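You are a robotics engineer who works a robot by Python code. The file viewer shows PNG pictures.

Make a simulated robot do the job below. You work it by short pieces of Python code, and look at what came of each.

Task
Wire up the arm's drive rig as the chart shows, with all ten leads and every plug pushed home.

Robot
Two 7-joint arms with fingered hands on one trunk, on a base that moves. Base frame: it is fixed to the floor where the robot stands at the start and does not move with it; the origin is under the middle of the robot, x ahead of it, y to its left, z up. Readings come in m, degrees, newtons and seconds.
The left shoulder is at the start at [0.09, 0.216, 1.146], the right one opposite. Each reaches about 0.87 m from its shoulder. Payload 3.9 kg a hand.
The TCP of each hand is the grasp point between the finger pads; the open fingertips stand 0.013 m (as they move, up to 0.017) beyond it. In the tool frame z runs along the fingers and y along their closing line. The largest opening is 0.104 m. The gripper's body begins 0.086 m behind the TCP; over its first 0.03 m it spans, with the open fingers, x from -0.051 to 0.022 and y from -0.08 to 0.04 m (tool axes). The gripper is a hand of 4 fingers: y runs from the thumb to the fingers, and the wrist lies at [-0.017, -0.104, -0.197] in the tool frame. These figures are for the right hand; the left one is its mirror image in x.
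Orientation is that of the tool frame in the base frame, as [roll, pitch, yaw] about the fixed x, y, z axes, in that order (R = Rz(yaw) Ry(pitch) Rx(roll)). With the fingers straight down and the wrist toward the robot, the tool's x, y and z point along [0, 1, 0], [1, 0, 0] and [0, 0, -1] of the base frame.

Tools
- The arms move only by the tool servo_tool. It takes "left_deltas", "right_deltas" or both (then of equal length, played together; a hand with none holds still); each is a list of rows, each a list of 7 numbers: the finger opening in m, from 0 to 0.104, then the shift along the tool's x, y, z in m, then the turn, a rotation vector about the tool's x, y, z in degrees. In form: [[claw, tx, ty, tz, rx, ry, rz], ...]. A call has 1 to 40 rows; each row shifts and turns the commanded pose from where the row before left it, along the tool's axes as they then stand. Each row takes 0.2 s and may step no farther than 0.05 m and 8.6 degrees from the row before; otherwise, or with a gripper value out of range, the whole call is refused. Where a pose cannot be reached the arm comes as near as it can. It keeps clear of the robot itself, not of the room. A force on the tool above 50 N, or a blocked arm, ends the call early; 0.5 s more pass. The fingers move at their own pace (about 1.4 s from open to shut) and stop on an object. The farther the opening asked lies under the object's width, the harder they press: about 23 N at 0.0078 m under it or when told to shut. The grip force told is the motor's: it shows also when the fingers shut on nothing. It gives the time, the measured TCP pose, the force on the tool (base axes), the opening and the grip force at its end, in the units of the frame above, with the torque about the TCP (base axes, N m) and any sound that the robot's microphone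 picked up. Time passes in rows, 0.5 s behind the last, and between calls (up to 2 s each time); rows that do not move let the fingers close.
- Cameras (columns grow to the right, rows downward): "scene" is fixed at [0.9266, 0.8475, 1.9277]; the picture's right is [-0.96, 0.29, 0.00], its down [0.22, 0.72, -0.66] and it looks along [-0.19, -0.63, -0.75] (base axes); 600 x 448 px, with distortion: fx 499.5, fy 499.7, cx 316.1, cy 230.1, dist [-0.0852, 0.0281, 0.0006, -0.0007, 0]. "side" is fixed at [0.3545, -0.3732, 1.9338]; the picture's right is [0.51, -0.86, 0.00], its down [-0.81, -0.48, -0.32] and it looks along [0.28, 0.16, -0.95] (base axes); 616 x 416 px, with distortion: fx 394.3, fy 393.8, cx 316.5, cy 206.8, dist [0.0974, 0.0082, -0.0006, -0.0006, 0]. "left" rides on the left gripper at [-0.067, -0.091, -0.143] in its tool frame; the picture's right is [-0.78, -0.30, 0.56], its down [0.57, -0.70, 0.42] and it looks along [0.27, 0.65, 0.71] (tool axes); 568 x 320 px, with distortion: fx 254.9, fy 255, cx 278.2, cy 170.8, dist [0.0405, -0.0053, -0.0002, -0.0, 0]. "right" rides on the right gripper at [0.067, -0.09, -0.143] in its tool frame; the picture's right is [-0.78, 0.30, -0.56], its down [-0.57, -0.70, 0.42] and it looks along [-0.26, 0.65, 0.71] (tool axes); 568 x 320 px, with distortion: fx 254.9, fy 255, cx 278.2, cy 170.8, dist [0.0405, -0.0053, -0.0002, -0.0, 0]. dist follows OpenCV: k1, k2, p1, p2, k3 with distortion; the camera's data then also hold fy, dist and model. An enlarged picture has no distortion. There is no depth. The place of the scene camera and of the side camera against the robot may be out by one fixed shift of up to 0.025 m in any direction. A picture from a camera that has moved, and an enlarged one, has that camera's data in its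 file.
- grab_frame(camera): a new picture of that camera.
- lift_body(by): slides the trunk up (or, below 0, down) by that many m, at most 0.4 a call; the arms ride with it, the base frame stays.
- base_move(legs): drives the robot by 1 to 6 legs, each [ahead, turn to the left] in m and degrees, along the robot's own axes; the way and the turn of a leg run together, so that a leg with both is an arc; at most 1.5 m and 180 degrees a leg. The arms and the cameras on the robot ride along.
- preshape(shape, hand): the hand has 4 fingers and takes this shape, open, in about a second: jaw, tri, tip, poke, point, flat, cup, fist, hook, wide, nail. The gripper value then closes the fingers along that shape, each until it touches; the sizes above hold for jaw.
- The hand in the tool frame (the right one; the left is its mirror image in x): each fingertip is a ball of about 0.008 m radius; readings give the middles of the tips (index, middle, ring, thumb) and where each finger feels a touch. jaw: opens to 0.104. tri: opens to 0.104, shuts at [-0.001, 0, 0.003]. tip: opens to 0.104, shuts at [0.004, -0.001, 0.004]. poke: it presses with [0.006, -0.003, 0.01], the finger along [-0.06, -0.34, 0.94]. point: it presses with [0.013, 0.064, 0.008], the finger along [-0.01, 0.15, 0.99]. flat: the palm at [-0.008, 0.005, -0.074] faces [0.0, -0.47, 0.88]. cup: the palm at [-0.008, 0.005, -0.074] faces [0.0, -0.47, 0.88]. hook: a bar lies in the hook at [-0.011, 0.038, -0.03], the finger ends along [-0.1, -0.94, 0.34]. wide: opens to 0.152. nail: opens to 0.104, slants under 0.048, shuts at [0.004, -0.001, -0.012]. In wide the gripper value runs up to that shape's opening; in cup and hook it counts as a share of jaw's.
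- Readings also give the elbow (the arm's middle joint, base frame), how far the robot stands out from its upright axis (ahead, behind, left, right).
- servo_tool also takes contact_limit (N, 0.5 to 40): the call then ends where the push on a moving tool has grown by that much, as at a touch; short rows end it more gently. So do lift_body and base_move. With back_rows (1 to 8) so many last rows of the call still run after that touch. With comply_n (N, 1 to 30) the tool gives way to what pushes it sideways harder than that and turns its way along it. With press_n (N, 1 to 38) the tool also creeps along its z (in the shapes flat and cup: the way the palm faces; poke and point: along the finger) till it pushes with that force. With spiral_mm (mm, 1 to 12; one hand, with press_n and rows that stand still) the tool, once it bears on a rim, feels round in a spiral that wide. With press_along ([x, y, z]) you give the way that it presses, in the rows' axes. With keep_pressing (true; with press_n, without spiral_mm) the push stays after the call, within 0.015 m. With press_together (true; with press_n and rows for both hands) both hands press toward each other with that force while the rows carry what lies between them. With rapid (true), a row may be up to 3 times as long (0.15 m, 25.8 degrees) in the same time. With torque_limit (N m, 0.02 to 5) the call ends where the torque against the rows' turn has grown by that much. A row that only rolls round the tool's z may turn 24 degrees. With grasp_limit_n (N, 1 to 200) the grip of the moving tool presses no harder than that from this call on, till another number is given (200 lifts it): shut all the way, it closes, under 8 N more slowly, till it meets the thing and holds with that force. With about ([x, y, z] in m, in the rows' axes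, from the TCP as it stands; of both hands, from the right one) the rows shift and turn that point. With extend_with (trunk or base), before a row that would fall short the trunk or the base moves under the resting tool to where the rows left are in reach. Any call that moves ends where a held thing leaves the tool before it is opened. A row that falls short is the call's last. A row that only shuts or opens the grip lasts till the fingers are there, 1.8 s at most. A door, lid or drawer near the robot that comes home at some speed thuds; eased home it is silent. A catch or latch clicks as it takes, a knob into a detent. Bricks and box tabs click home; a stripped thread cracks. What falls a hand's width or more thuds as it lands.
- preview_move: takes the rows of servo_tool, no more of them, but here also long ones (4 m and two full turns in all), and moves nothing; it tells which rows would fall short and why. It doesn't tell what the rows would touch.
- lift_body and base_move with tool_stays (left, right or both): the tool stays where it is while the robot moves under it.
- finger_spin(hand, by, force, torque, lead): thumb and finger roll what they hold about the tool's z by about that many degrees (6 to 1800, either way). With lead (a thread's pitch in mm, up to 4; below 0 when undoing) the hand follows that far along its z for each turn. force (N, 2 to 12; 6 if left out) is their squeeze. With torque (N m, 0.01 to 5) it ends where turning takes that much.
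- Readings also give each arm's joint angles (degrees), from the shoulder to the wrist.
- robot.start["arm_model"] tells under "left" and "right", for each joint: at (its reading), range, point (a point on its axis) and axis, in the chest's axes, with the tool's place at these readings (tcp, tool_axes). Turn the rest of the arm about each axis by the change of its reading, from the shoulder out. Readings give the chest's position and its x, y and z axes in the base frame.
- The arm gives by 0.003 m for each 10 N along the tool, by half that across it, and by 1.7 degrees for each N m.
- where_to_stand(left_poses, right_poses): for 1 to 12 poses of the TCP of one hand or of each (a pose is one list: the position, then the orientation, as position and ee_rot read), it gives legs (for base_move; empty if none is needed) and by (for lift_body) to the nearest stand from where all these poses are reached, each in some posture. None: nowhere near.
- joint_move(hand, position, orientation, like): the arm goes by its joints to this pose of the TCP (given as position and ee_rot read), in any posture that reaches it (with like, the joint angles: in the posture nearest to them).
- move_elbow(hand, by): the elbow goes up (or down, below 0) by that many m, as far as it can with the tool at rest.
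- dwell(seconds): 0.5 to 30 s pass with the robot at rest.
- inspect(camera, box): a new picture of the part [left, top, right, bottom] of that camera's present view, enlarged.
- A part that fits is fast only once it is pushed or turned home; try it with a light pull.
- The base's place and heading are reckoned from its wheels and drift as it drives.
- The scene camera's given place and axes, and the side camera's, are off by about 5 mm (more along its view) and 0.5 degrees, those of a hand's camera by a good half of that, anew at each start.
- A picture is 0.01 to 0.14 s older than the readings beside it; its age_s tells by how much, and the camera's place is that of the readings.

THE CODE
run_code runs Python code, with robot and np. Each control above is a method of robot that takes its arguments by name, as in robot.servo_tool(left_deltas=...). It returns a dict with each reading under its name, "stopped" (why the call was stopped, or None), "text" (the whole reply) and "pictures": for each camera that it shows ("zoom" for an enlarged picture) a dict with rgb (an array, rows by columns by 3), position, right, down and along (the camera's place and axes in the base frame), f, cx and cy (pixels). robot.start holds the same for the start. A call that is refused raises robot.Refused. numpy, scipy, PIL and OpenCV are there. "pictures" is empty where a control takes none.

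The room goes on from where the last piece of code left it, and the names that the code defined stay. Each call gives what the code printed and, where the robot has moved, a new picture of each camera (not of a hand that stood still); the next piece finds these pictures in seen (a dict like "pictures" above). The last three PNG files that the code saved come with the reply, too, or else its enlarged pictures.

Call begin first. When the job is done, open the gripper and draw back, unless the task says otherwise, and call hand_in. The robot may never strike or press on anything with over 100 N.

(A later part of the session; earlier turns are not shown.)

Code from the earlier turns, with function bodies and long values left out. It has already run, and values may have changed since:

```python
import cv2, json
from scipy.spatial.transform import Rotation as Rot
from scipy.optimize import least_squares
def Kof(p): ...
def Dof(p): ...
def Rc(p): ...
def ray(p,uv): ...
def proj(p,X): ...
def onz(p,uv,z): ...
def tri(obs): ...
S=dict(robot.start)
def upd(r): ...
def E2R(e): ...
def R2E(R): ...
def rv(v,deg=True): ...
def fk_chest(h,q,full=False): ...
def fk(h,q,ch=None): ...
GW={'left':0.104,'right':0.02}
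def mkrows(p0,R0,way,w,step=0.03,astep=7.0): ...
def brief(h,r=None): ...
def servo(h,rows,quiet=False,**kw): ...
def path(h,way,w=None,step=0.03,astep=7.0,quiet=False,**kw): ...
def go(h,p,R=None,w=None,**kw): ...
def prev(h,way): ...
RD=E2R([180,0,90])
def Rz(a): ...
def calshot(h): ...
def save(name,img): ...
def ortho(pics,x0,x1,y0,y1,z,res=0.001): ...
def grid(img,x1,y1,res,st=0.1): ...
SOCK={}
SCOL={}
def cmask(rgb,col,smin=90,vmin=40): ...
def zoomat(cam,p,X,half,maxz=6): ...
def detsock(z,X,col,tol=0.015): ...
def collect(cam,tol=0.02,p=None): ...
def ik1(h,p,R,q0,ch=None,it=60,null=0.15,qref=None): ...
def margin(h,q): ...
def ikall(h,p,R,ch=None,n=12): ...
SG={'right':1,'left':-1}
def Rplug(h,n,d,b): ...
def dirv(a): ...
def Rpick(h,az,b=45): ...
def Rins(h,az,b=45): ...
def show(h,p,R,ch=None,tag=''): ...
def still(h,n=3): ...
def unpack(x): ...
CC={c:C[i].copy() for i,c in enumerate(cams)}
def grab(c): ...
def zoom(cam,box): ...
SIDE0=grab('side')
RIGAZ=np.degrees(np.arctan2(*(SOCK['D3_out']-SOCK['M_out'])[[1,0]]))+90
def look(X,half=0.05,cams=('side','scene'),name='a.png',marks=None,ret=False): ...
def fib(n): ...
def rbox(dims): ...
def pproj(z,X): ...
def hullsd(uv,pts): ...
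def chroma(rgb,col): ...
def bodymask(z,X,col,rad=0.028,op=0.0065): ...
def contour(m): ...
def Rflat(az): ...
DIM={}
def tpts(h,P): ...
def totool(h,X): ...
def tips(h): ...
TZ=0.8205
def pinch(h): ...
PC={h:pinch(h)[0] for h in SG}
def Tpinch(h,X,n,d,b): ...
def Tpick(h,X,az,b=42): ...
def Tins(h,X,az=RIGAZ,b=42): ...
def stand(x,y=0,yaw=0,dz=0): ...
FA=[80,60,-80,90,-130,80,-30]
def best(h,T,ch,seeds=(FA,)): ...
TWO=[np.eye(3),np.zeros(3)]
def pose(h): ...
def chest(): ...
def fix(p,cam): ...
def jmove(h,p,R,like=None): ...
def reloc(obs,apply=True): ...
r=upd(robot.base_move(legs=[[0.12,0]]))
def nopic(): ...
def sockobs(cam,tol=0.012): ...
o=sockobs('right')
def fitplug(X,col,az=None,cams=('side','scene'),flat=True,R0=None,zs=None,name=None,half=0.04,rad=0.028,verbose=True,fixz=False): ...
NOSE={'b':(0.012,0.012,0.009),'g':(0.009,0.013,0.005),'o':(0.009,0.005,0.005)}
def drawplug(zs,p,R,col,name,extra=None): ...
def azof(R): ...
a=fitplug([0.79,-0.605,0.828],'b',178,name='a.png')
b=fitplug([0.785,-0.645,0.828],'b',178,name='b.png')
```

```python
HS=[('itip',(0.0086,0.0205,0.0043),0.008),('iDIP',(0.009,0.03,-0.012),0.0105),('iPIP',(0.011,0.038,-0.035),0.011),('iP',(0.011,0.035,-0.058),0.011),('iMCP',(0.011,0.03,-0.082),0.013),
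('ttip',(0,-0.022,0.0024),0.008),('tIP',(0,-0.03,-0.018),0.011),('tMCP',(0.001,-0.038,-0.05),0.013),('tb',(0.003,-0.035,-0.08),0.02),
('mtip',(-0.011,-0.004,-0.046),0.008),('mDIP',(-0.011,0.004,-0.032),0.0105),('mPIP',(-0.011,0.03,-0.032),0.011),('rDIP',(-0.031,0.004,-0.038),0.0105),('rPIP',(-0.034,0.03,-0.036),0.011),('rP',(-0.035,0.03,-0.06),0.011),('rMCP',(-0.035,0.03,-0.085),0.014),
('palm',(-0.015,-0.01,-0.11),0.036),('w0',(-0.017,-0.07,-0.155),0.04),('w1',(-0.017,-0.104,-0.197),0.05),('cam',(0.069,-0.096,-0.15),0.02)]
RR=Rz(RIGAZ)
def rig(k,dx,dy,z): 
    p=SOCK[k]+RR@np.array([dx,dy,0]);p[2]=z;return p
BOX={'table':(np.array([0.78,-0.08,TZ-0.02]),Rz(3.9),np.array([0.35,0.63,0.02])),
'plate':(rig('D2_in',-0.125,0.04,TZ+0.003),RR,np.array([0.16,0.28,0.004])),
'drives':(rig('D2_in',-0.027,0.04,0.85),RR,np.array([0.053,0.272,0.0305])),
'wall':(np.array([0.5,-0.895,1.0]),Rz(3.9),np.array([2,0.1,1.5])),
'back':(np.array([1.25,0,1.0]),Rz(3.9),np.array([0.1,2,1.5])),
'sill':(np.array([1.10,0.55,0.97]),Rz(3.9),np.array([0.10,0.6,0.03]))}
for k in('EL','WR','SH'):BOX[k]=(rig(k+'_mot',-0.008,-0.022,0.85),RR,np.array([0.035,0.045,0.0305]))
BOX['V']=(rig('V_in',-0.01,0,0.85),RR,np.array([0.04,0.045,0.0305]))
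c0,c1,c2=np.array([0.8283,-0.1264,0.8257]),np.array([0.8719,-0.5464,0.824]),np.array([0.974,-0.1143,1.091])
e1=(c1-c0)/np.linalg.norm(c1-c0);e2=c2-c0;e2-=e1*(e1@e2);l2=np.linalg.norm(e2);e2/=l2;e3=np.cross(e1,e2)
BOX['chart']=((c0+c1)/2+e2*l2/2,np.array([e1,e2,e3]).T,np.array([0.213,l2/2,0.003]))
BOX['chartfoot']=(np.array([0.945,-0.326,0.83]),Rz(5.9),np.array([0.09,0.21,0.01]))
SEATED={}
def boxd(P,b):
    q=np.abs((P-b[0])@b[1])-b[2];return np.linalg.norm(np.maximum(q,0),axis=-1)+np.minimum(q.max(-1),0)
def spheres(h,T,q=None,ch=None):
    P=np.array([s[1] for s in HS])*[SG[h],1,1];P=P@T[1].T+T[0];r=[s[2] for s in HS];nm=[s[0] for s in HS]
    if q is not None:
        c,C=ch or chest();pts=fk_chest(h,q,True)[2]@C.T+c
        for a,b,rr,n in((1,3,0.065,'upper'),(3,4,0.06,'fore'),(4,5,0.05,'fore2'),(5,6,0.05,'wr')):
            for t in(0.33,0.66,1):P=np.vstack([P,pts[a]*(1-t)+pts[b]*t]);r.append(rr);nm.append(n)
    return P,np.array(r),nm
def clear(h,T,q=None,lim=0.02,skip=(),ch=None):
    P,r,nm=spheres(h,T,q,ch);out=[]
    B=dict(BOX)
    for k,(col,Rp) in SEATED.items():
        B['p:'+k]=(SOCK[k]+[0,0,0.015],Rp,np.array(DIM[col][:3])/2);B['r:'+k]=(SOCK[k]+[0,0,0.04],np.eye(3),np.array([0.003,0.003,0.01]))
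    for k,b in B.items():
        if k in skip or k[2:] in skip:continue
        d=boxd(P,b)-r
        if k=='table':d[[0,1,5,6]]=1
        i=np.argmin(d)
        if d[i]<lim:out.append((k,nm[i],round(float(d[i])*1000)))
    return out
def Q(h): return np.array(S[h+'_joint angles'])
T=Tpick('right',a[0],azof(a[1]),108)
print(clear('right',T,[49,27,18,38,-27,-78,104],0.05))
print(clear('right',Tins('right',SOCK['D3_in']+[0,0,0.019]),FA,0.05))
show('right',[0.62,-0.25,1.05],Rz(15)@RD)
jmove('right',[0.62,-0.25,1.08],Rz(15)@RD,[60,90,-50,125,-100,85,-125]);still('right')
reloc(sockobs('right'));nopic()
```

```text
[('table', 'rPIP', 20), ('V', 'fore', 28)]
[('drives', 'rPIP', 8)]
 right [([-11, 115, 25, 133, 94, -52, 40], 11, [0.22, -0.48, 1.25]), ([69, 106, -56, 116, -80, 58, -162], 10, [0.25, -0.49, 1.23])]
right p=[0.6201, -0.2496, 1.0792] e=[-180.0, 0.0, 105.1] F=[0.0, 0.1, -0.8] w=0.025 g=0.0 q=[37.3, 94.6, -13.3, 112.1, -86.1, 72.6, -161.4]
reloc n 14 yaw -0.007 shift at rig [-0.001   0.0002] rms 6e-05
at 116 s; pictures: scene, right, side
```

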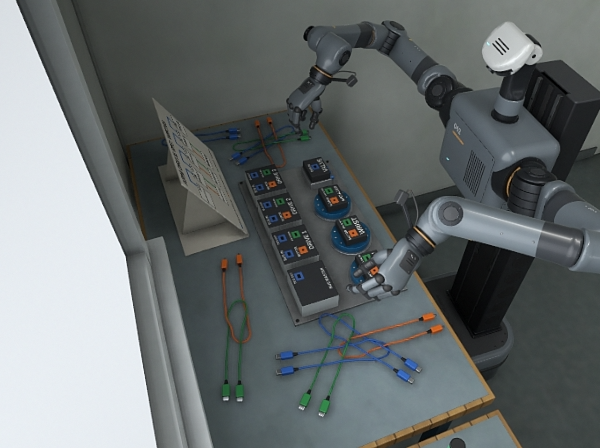

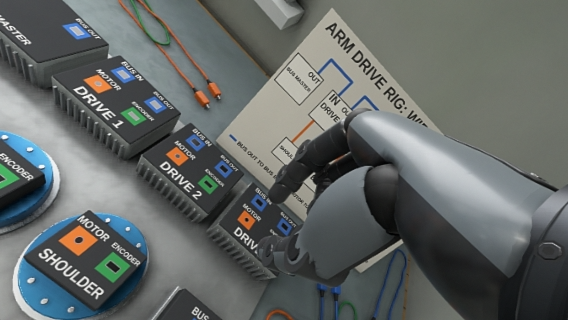

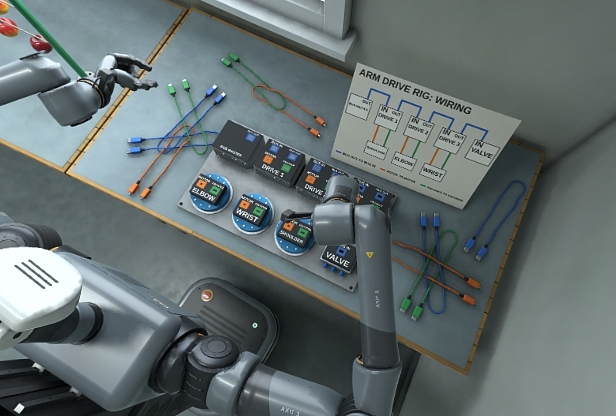

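```python
def perr(h,T):
    p,R=pose(h);return (T[0]-p),Rot.from_matrix(T[1]@R.T).as_rotvec(degrees=True)
def up(T,dz): return (T[0]+np.array([0,0,dz]),T[1])
X=a[0]-a[1][:,0]*0.002;X[2]=TZ+0.0085
T=Tpick('right',X,azof(a[1]),108)
go('right',[0.62,-0.42,1.05],Rz(-40)@RD)
q,e=ik1('right',*up(T,0.12),[55,35,-20,40,0,-80,108]);print(q,e,clear('right',up(T,0.12),q,0.05))
jmove('right',*up(T,0.12),q)
go('right',*up(T,0.04));print(perr('right',up(T,0.04)))
for i in range(3):
    go('right',*up(T,0.04),quiet=True);print(perr('right',up(T,0.04)))
print(clear('right',T,Q('right'),0.05))
zs=look(a[0],0.05,cams=('side','scene','right'))
```

```text
right p=[0.6212, -0.4222, 1.0504] e=[-179.9, -0.2, 49.8] F=[-0.6, 0.0, 0.0] w=0.025 g=0.2 q=[21.6, 119.4, -14.7, 106.5, -91.5, 69.1, -119.9]
[ 56.5847  33.7734  10.9285  42.414  -20.1413 -92.0792  96.5957] 2.1423720999437213e-16 []
right p=[0.7869, -0.6049, 0.9508] e=[-177.9, -18.2, -22.5] F=[0.4, -0.4, 0.0] w=0.0251 g=0.0 q=[56.6, 33.0, 12.6, 42.7, -21.9, -91.7, 96.1]
right p=[0.7858, -0.6044, 0.8722] e=[-177.9, -18.1, -23.0] F=[0.1, 0.3, -0.2] w=0.0251 g=0.1 q=[51.5, 30.4, 12.4, 39.5, -22.1, -84.8, 101.4]
(array([ 0.0012, -0.0002, -0.0011]), array([0.0658, 0.0103, 0.3688]))
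(array([ 0.0001, -0.0003,  0.0009]), array([ 0.104 ,  0.103 , -0.2312]))
(array([-0.0012,  0.0008, -0.0021]), array([-0.4395, -0.2122, -0.1543]))
(array([ 0.0006, -0.0006,  0.0024]), array([0.1921, 0.0656, 0.3999]))
[('table', 'rPIP', 22), ('V', 'fore', 50)]
at 126 s; pictures: scene, right, side, a.png
```

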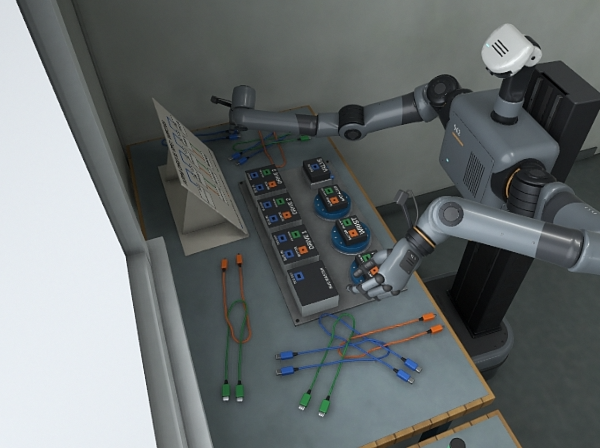

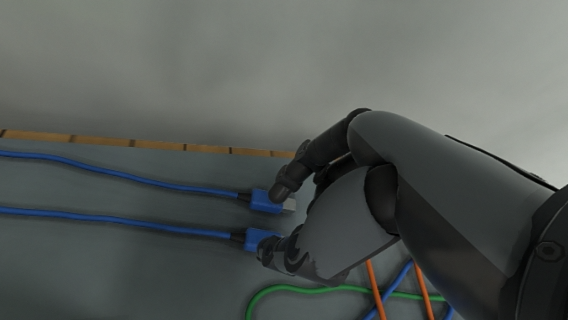

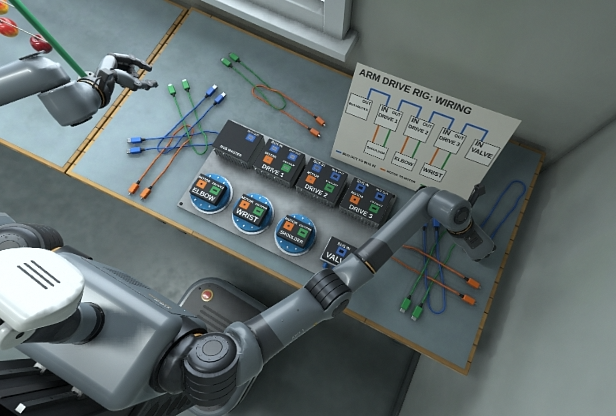

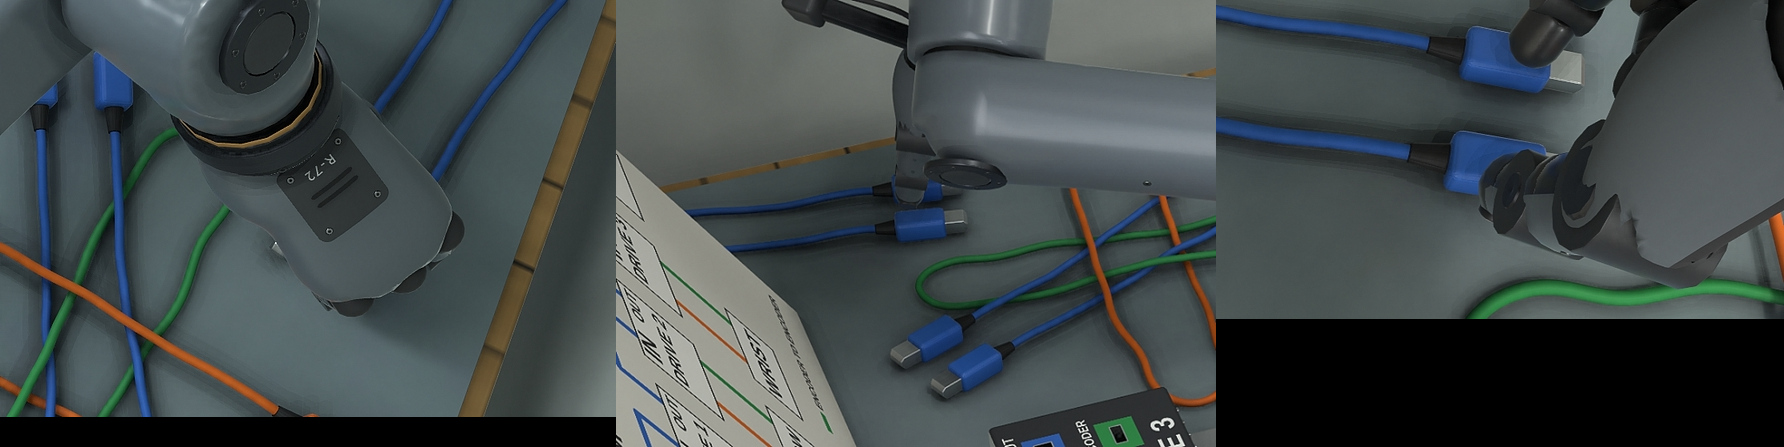

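```python
def wmove(h,d,n=1,w=None,hold=0,**kw):
    R=pose(h)[1];v=R.T@np.array(d,float)/n;w=GW[h] if w is None else w
    return servo(h,[[w,*map(float,v),0,0,0]]*n+[[w,0,0,0,0,0,0]]*hold,quiet=True,**kw)
def seeb():
    z=zoom('right',[180,170,330,254]);m=bodymask(z,b[0],'b');
    mm=(cmask(z['rgb'],'b')>0);ys,xs=np.nonzero(mm[:150,:200]);return onz(z,(xs.mean(),ys.mean()),0.8225),np.round([xs.mean(),ys.mean()],2)
p0=pose('right')[0];print(seeb())
for d in([0,0,0],[0,0,0],[0,0,0.001],[0,0,0.001],[0,0,0],[0,0,-0.001],[0,0,-0.001],[0,0.001,0],[0,0.001,0],[0,-0.002,0],[0.002,0,0],[-0.002,0,0],[0,0,0]):
    wmove('right',d);print(d,(pose('right')[0]-p0)*1000,*seeb(),Q('right'))
nopic()
```

```text
(array([ 0.8388, -0.6498,  0.8225]), array([99.84, 78.03]))
[0, 0, 0] [0.1 0.1 0.1] [ 0.839  -0.6499  0.8225] [99.93 77.91] [ 51.3  30.3  12.4  39.4 -22.1 -84.6 101.6]
[0, 0, 0] [ 0.2 -0.   0. ] [ 0.8391 -0.6498  0.8225] [99.89 77.91] [ 51.3  30.3  12.4  39.4 -22.1 -84.6 101.6]
[0, 0, 0.001] [0.1 0.2 0.9] [ 0.8388 -0.6501  0.8225] [99.82 79.05] [ 51.4  30.3  12.4  39.3 -22.1 -84.6 101.6]
[0, 0, 0.001] [-0.5999  0.7001  2.3   ] [ 0.839  -0.6509  0.8225] [99.79 80.9 ] [ 51.5  30.4  12.3  39.2 -22.1 -84.6 101.6]
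[0, 0, 0] [-0.5999  0.7001  2.2   ] [ 0.839  -0.6509  0.8225] [99.73 80.91] [ 51.5  30.4  12.3  39.2 -22.1 -84.6 101.6]
[0, 0, -0.001] [-0.5999  0.7001  2.3   ] [ 0.8389 -0.6509  0.8225] [99.97 81.  ] [ 51.5  30.4  12.3  39.2 -22.1 -84.6 101.6]
[0, 0, -0.001] [-0.0001 -0.7     1.7   ] [ 0.8387 -0.649   0.8225] [99.85 78.84] [ 51.5  30.4  12.3  39.  -22.1 -84.5 101.7]
[0, 0.001, 0] [0.0002 1.9    0.5   ] [ 0.8399 -0.651   0.8225] [99.9  72.22] [ 51.3  30.2  12.4  39.5 -22.1 -84.7 101.7]
[0, 0.001, 0] [0.2003 2.5    0.1   ] [ 0.8381 -0.6512  0.8225] [99.92 67.31] [ 51.2  30.1  12.3  39.6 -22.2 -84.8 101.8]
[0, -0.002, 0] [ 0.2  0.2 -0.8] [ 0.8385 -0.6521  0.8225] [99.87 74.98] [ 51.3  30.3  12.4  39.3 -22.1 -84.5 101.7]
[0.002, 0, 0] [ 2.6     0.1997 -0.4   ] [ 0.8405 -0.6513  0.8225] [99.79 78.76] [ 52.1  30.5  12.1  37.9 -22.  -84.  101.9]
[-0.002, 0, 0] [-0.3999  1.     -0.3   ] [ 0.8388 -0.6504  0.8225] [99.99 75.21] [ 51.4  30.3  12.3  39.1 -22.1 -84.4 101.8]
[0, 0, 0] [-0.2999  1.1    -0.4   ] [ 0.8389 -0.6504  0.8225] [99.9  74.48] [ 51.4  30.3  12.3  39.1 -22.1 -84.4 101.8]
at 132 s; pictures: scene, side
```

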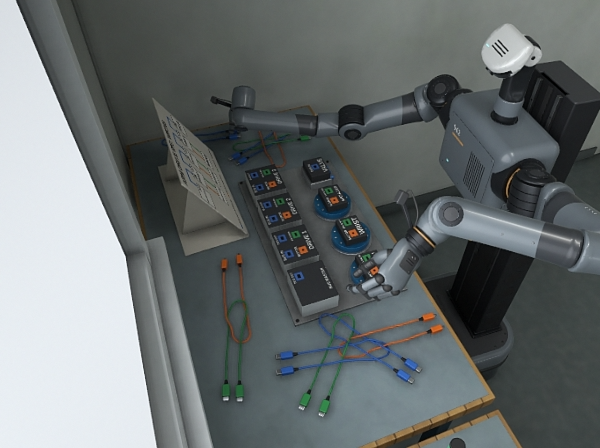

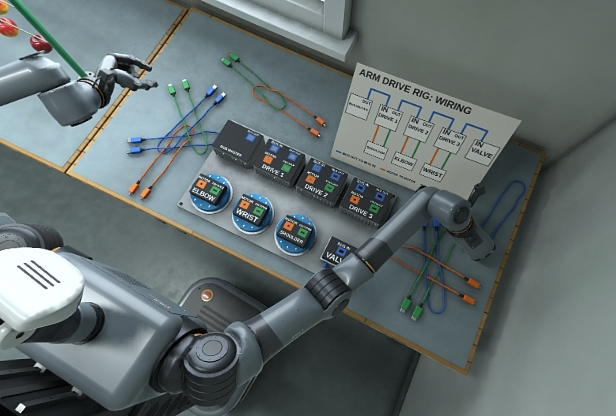

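```python
def pinchpos(h):
    p,R=pose(h);return p+R@PC[h]
def tipsw(h): return tpts(h,np.array(tips(h)))
go('right',*up(T,0.006),step=0.008)
r=wmove('right',[0,0,-0.009],n=6,contact_limit=2.5);brief('right',r)
print(tipsw('right'),perr('right',T));print(r['text'])
zs=look(a[0],0.03,cams=('scene','right'))
```

```text
right p=[0.7876, -0.6059, 0.8379] e=[-177.9, -18.2, -22.5] F=[-0.7, 0.0, 0.0] w=0.0251 g=0.1 q=[50.6, 29.8, 11.7, 35.5, -21.8, -80.3, 103.7]
right p=[0.7869, -0.6064, 0.8327] e=[-177.8, -18.1, -22.4] F=[-0.7, 0.6, 0.7] w=0.0255 g=0.0 q=[50.6, 29.8, 11.6, 34.6, -21.8, -79.5, 104.1] STOPPED:stopped in row 6 (right hand): the force on the tool changed by as much as was asked; the commanded pose now lies on the row's line, as far along as the tool got | stopped in row 6 (right hand): the force on the tool changed by as much as was asked; the commanded pose now lies on the row's line, as far along as the tool got
right p=[0.7869, -0.6064, 0.8327] e=[-177.8, -18.1, -22.4] F=[-0.7, 0.6, 0.7] w=0.0255 g=0.0 q=[50.6, 29.8, 11.6, 34.6, -21.8, -79.5, 104.1] STOPPED:stopped in row 6 (right hand): the force on the tool changed by as much as was asked; the commanded pose now lies on the row's line, as far along as the tool got | stopped in row 6 (right hand): the force on the tool changed by as much as was asked; the commanded pose now lies on the row's line, as far along as the tool got
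[[ 0.7871 -0.6287  0.8305]
 [ 0.7948 -0.5857  0.8312]] (array([ 0.0001,  0.0018, -0.0016]), array([-0.0221,  0.0471, -0.2623]))
t: 134.7
left_position: [0.6676, 0.3023, 1.0977]
left_ee_rot: [-179.4, 45.2, 150.5]
left_ft_force: [0.9, -0.3, 0.1]
left_torque: [0.02, 0.0, 0.0]
left_grip_width: 0.0246
left_grasp_force: 0.1
left_shape: tip
left_fingertips: [[-0.0089, 0.0202, 0.0042], [0.0112, -0.0019, -0.0464], [0.03, -0.007, -0.0546], [0.0001, -0.021, 0.0029]]
left_joint angles: [96.5, 112.8, -80.0, 126.8, -112.8, 61.5, -58.6]
left_elbow: [0.2103, 0.4897, 1.2362]
right_position: [0.7869, -0.6064, 0.8327]
right_ee_rot: [-177.8, -18.1, -22.4]
right_ft_force: [-0.7, 0.6, 0.7]
right_torque: [0.01, -0.01, 0.02]
right_grip_width: 0.0255
right_grasp_force: 0.0
right_shape: tip
right_fingertips: [[0.0086, 0.0205, 0.0043], [-0.0111, -0.0035, -0.0464], [-0.0303, -0.0073, -0.0537], [0.0, -0.0223, 0.0024]]
right_touch: [-, -, -, [-0.0062, -0.0237, 0.0117]]
right_joint angles: [50.6, 29.8, 11.6, 34.6, -21.8, -79.5, 104.1]
right_elbow: [0.4428, -0.33, 1.0]
right joints allow a turn about the tool's z of: [10.0, -140.0]
trunk travel left (down, up): [-0.575, 0.365]
robot x, y, heading: [0.1193, 0.0029, 0.0]
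stands out: [0.735, 0.235, 0.57, 0.656]
chest position: [0.1209, 0.0002, 1.1215]
chest axes: [[1.0, 0.0026, 0.0], [-0.0026, 1.0, -0.0002], [0.0, 0.0002, 1.0]]
stopped in row 6 (right hand): the force on the tool changed by as much as was asked; the commanded pose now lies on the row's line, as far along as the tool got
at 135 s; pictures: scene, right, side, a.png
```

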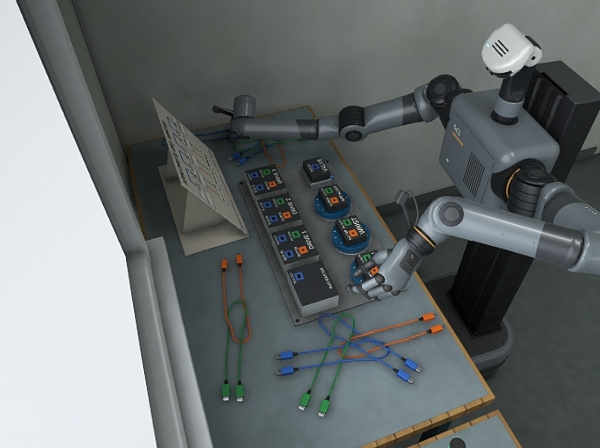

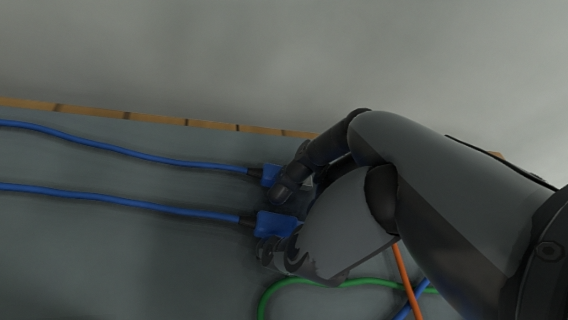

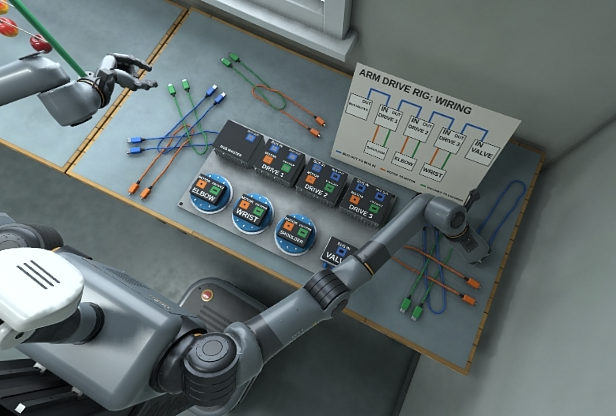

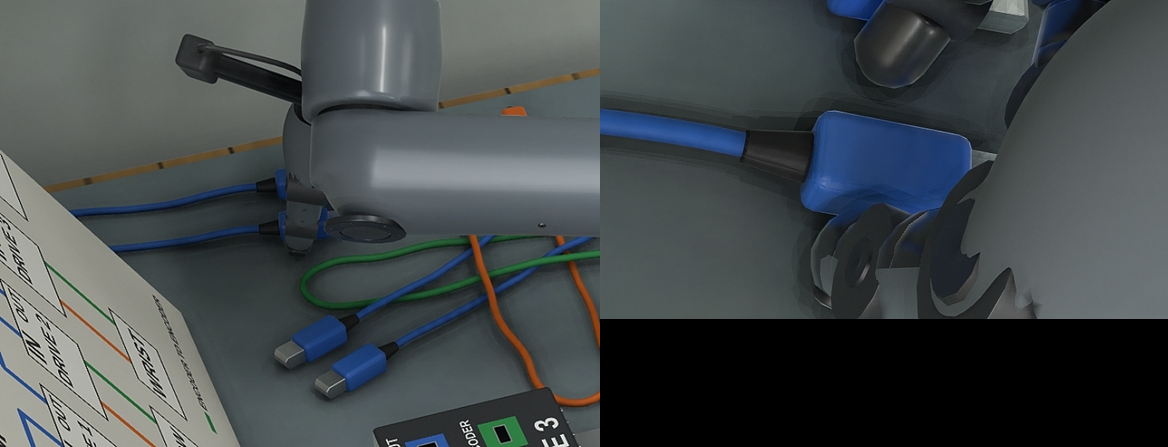

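```python
def brief(h,r=None):
    s=f"{h} p={S[h+'_position']} F={S[h+'_ft_force']} w={S[h+'_grip_width']} g={S[h+'_grasp_force']} q={np.round(S[h+'_joint angles']).astype(int).tolist()}"
    if r is not None:
        ex=[l for l in r['text'].split('\n') if l.strip() and (not l.startswith(('t:','left_','right_','trunk travel','robot x','stands out','chest','right joints','left joints')) or l.startswith(h+'_touch'))]
        if r.get('stopped') and r['stopped'] not in ex: ex.append(r['stopped'])
        if ex: s+=' | '+' | '.join(e.replace('the commanded pose now lies on the row\'s line, as far along as the tool got','') for e in ex)
    print(s)
wmove('right',[0,0,0.0005])
r=servo('right',[[0,0,0,0,0,0,0]]*2);print(tips('right'))
r=wmove('right',[0,0,0.04],n=5);brief('right',r)
look(pinchpos('right'),0.03,cams=('scene','right'))
X1=np.array([0.77,-0.60,TZ+0.05])
way=[Tpick('right',X1,az,108) for az in(210,250,280,305)]
prev('right',way)
```

```text
right p=[0.7871, -0.6062, 0.8329] F=[0.5, 0.2, 1.1] w=0.0109 g=10.0 q=[51, 30, 12, 35, -22, -80, 104] | right_touch: [[0.0054, 0.0068, 0.0033], -, -, [-0.0007, -0.0097, 0.0036]]
(array([0.0077, 0.0113, 0.0042]), array([-0.0028, -0.0138,  0.0015]))
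right p=[0.7875, -0.6044, 0.8732] F=[0.6, -0.3, -0.7] w=0.0119 g=10.5 q=[52, 31, 12, 39, -22, -84, 101] | right_touch: [[0.0051, 0.0071, 0.0031], -, -, [0.0003, -0.0091, 0.0035]]
preview: right hand would fall short: row 3, 4 (row 3: the arm is stretched; short by 0.001 m and 4.0 degrees; no clear posture reaches the last pose from here; it does with the base 0.2 m ahead and 0.0 to the left; with extend_with the robot looks for a place from which the rows are in reach)
right fingertips at the last pose, as now bent (base frame): [[0.78, -0.594, 0.87], [0.783, -0.632, 0.923], [0.787, -0.652, 0.924], [0.76, -0.611, 0.871]]
at 138 s; pictures: scene, right, side, a.png
```

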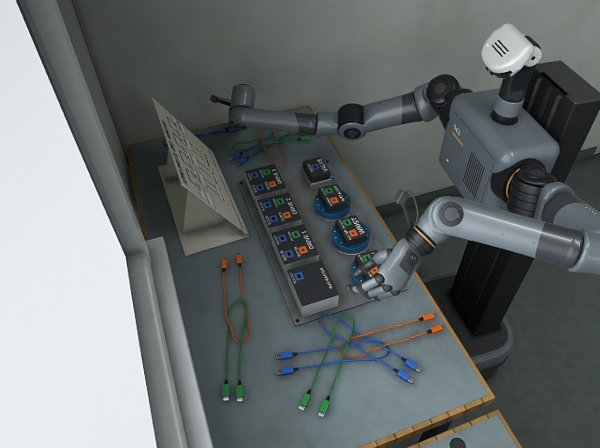

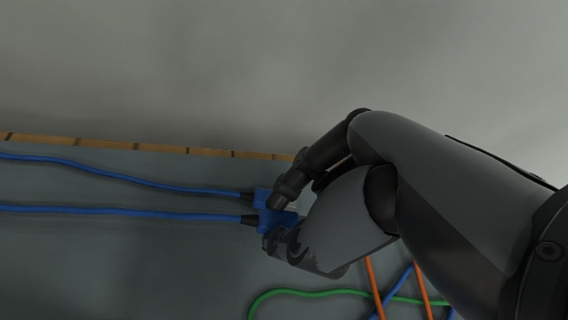

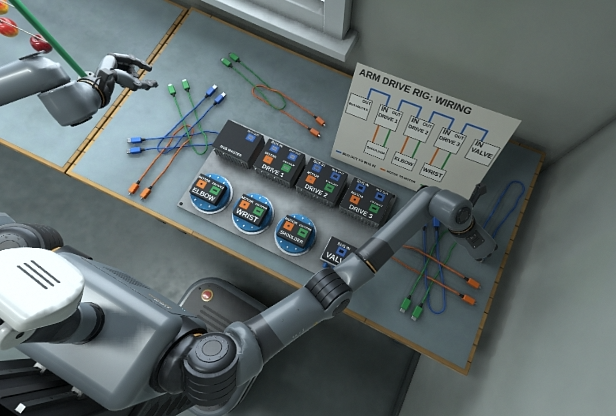

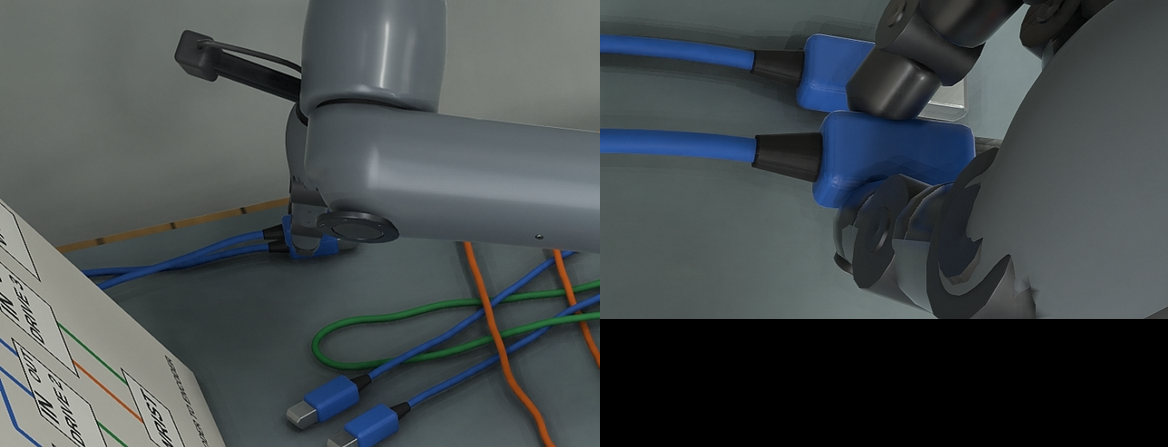

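```python
def pinch(h):
    s=SG[h];u=np.array([s*0.0085,0.0312,0.0005]);u/=np.linalg.norm(u);z=np.array([0,0,1.]);z=z-u*(u@z);z/=np.linalg.norm(z)
    return np.array([s*0.0035,-0.0008,0.0035]),np.array([np.cross(u,z),u,z]).T
PC={h:pinch(h)[0] for h in SG};PQ={h:pinch(h)[1] for h in SG}
def sim(h,way,q=None,lim=0.02,skip=(),verbose=True):
    """follow the path with own IK; report margin and clearance"""
    p,R=pose(h);q=Q(h) if q is None else np.array(q,float);worst={};mm=999;emax=0
    for wp in way:
        v=Rot.from_matrix(R.T@wp[1]).as_rotvec(degrees=True);n=max(1,int(np.linalg.norm(wp[0]-p)/0.03),int(np.linalg.norm(v)/10))
        for i in range(1,n+1):
            T=(p+(wp[0]-p)*i/n,R@rv(v*i/n));q,e=ik1(h,*T,q,it=13,null=0.1);mm=min(mm,margin(h,q));emax=max(emax,e)
            for k,s,d in clear(h,T,q,lim,skip):
                if d<worst.get(k,('',999))[1]:worst[k]=(s,d)
        p,R=wp[0],wp[1]
    if verbose:print('sim margin',round(mm),'err',round(emax,4),'q',np.round(q).astype(int),worst)
    return q,mm,emax,worst
way=[Tpick('right',[0.72,-0.61,0.90],190,108),Tpick('right',[0.63,-0.62,0.90],235,108),Tpick('right',[0.555,-0.64,0.88],275,108),Tpick('right',[0.555,-0.64,0.84],275,108)]
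sim('right',way,lim=0.05);prev('right',way)
print(clear('right',Tpick('right',[0.555,-0.64,0.829],275,42),None,0.05));show('right',*Tpick('right',[0.555,-0.64,0.829],275,42))
```

```text
sim margin 19 err 0.0 q [  5  45  43  81  59 -91 -16] {'V': ('fore', 34), 'wall': ('w1', 44), 'table': ('rPIP', 33)}
preview: every row is in reach
right fingertips at the last pose, as now bent (base frame): [[0.568, -0.639, 0.841], [0.553, -0.674, 0.894], [0.547, -0.693, 0.895], [0.542, -0.644, 0.842]]
[('table', 'cam', 25)]
 right [([-31, 56, 9, 109, -11, -46, 31], 35, [0.09, -0.46, 0.99]), ([0, 114, -57, 110, -16, -46, 99], 33, [0.21, -0.5, 1.22])]
at 138 s; pictures: scene, side
```

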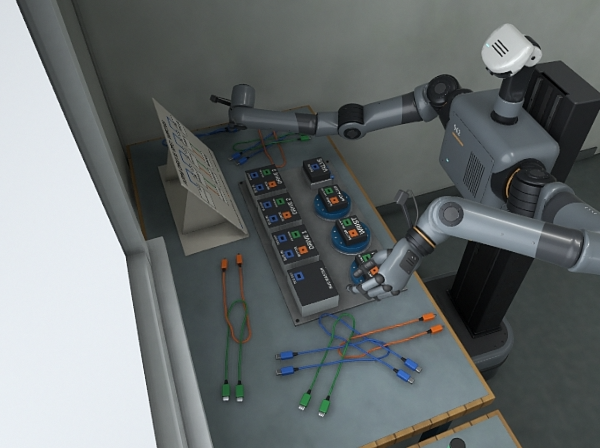

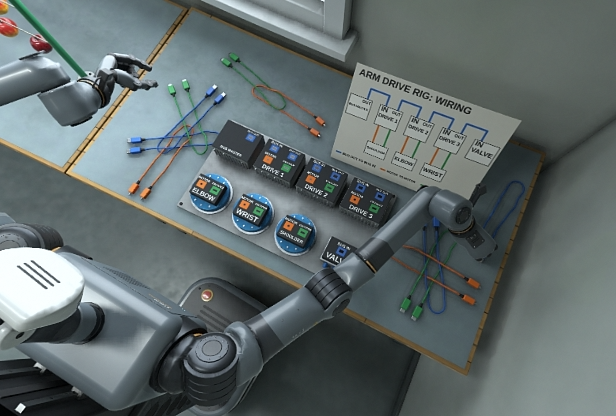

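```python
path('right',way,step=0.015,astep=5)
def tmap(x0=0.40,x1=1.10,y0=-0.75,y1=0.55,z=0.825,res=0.001,name='map.png',cam='side'):
    p=grab(cam);H,W=p['rgb'].shape[:2]
    uv=proj(p,[[x,y,z] for x in(x0,x1) for y in(y0,y1)]);u0,v0=np.maximum(uv.min(0),0);u1,v1=np.minimum(uv.max(0),[W,H])
    bw,bh=W/3.2,H/3.2
    xs=np.linspace(u0,max(u0,u1-bw),int(np.ceil((u1-u0)/(bw*0.9))));ys=np.linspace(v0,max(v0,v1-bh),int(np.ceil((v1-v0)/(bh*0.9))))
    zs=[p]+[zoom(cam,[x,y,min(W,x+bw),min(H,y+bh)]) for x in xs for y in ys]
    im=grid(ortho(zs,x0,x1,y0,y1,z,res),x1,y1,res)
    if name:save(name,im)
    return im
tmap(0.42,1.1,-0.78,-0.1)
```

```text
right p=[0.5556, -0.6468, 0.8437] F=[0.0, -1.8, -0.7] w=0.0115 g=10.1 q=[11, 42, 47, 79, 51, -96, -19] | right_touch: [[0.0062, 0.0068, 0.0043], -, -, [0.0023, -0.0099, 0.003]]
at 144 s; pictures: scene, right, side, map.png
```

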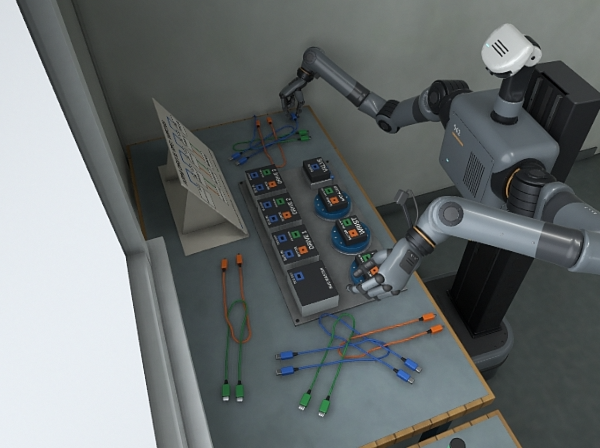

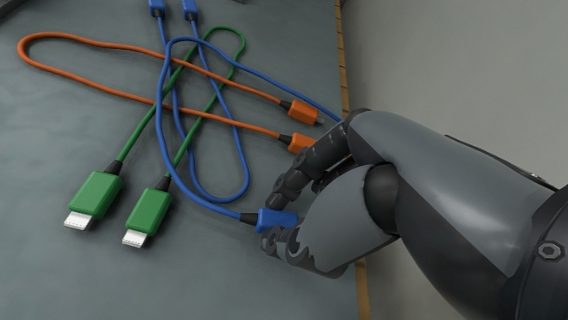

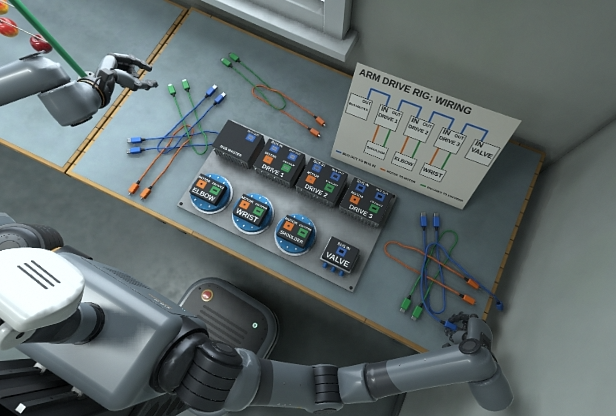

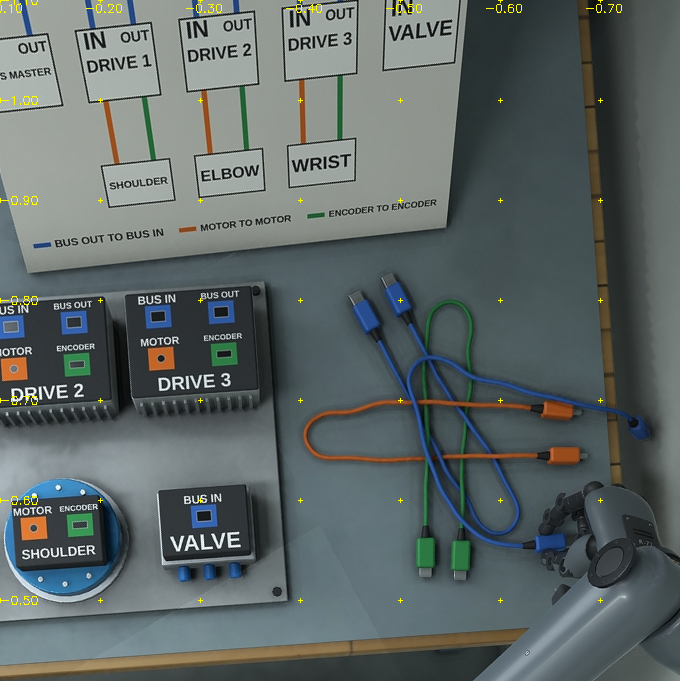

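```python
way=[Tpick('right',[0.56,-0.60,0.92],270,108),Tpick('right',[0.58,-0.50,1.02],265,100)]
sim('right',way,lim=0.05)
path('right',way,step=0.012,astep=5)
look([0.68,-0.55,0.9],0.2,name='a.png')
```

```text
sim margin 12 err 0.0 q [   4   52   36  119   56 -103   27] {}
right p=[0.5812, -0.5042, 1.0224] F=[-0.5, 0.2, -0.1] w=0.0132 g=10.6 q=[2, 55, 36, 119, 58, -101, 28] | right_touch: [[0.0058, 0.0065, 0.0029], -, -, [0.0021, -0.0095, 0.0031]]
at 148 s; pictures: scene, right, side, a.png
```

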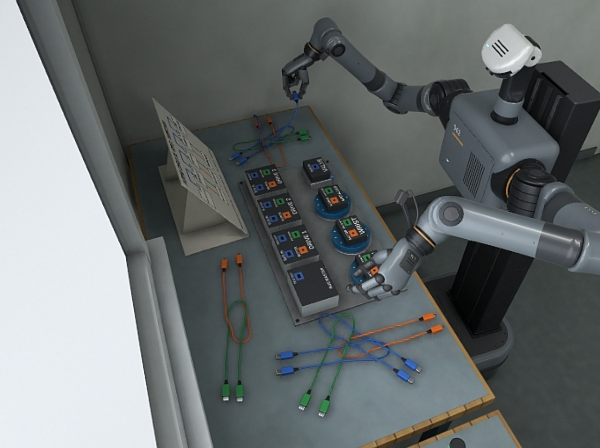

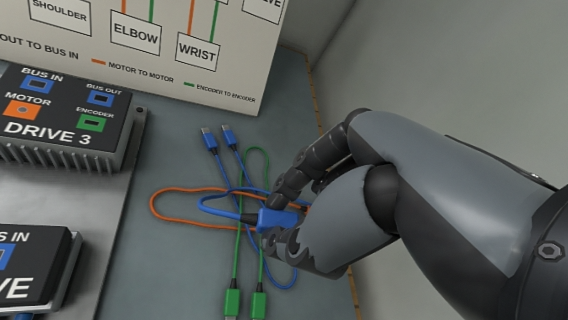

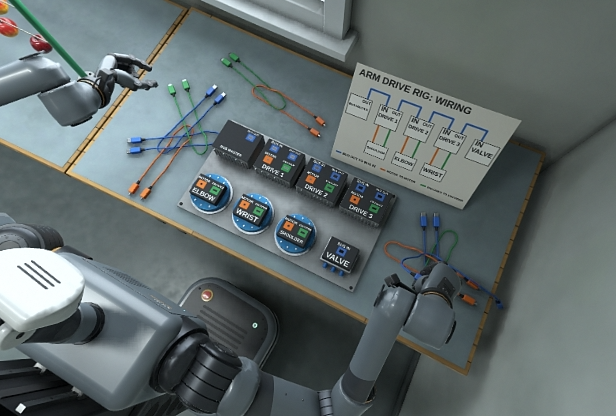

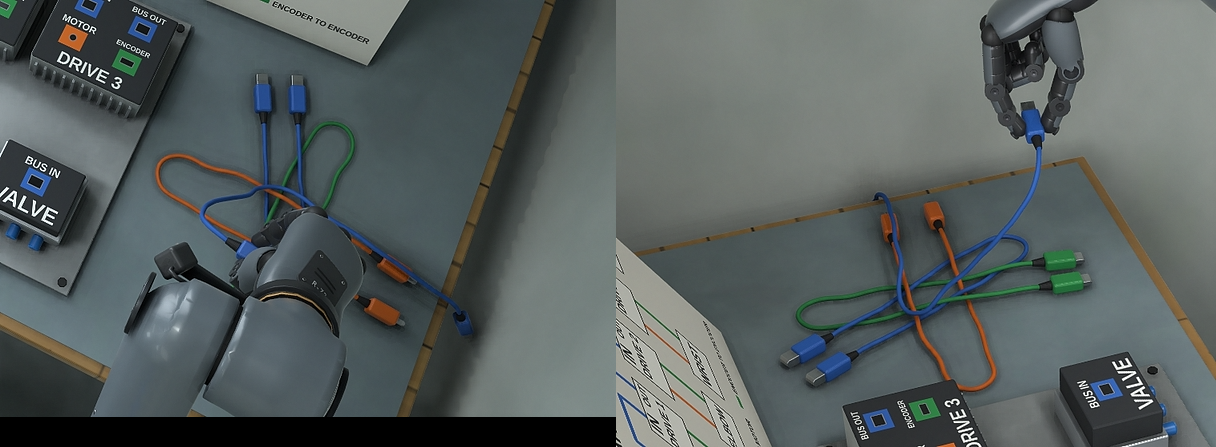

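```python
way=[Tpick('right',[0.62,-0.40,1.06],262,100),Tpick('right',[0.64,-0.33,1.06],262,100)]
sim('right',way,lim=0.05)
path('right',way,step=0.008,astep=5)
look([0.68,-0.55,0.9],0.2,name='a.png')
```

```text
sim margin 14 err 0.0 q [ 18  78   6 129  67 -93  66] {}
right p=[0.6385, -0.3326, 1.0597] F=[0.3, -0.1, -0.9] w=0.0115 g=10.2 q=[20, 70, 7, 130, 61, -99, 63] | right_touch: [[0.0062, 0.0065, 0.0035], -, -, [0.0008, -0.0095, 0.0027]]
at 154 s; pictures: scene, right, side, a.png
```

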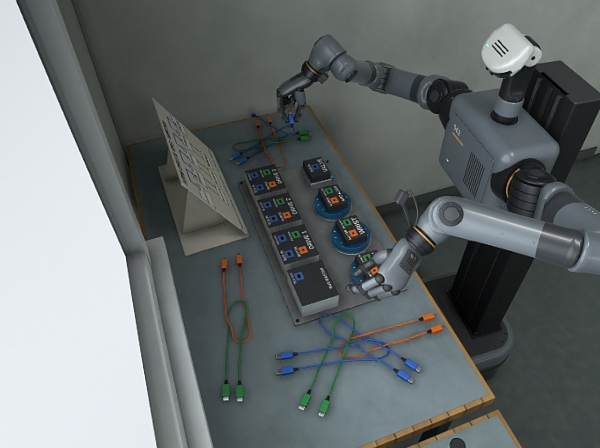

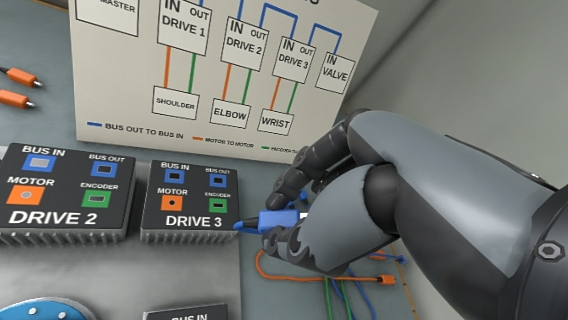

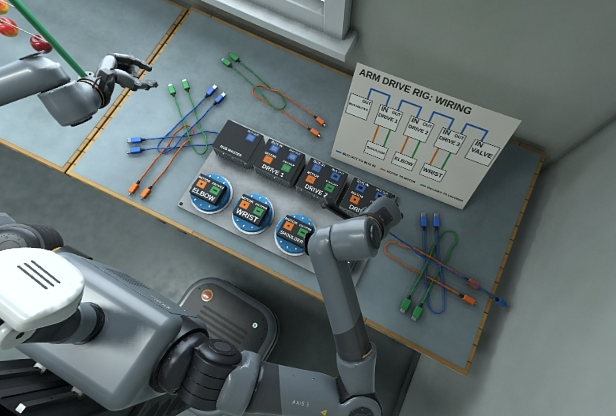

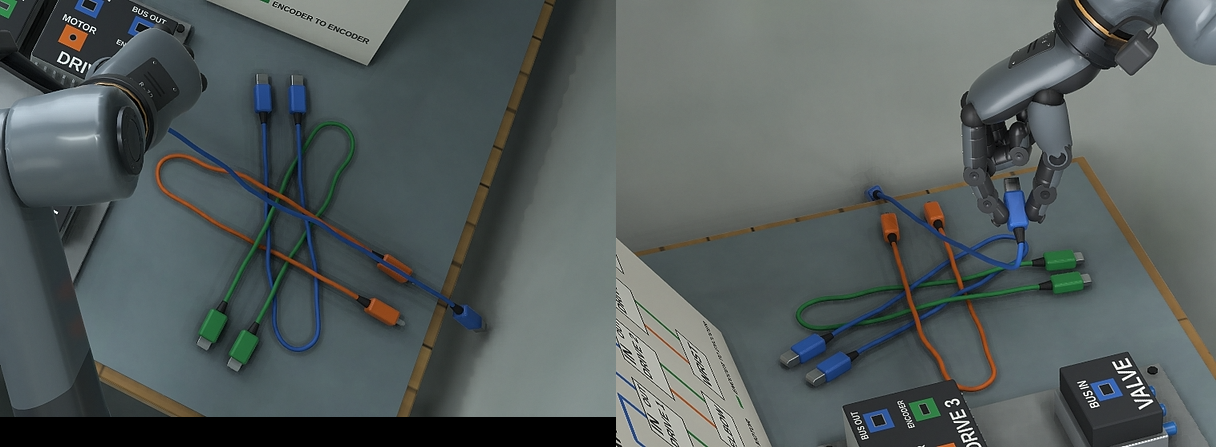

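```python
way=[Tpick('right',[0.60,-0.22,1.06],262,100)]
sim('right',way,lim=0.05)
path('right',way,step=0.006,astep=5)
look([0.66,-0.48,0.9],0.2,name='a.png')
T=Tpick('right',pinchpos('right'),262,100)
r=fitplug(pinchpos('right'),'b',flat=False,R0=Rflat(262),cams=('scene','right'),name='b.png',half=0.03)
```

```text
sim margin 2 err 0.0 q [ 34  79 -10 142  68 -99  87] {}
right p=[0.5998, -0.2233, 1.0656] F=[-0.3, -1.5, 0.3] w=0.0119 g=10.5 q=[34, 76, -10, 142, 67, -102, 86] | right_touch: [[0.0061, 0.0063, 0.0032], -, -, [0.0015, -0.0091, 0.0019]]
b [ 0.6038 -0.2089  1.0762] az -104.9 el -5.3 views ['scene', 'right'] med 0.69
at 161 s; pictures: scene, right, side, a.png, b.png
```

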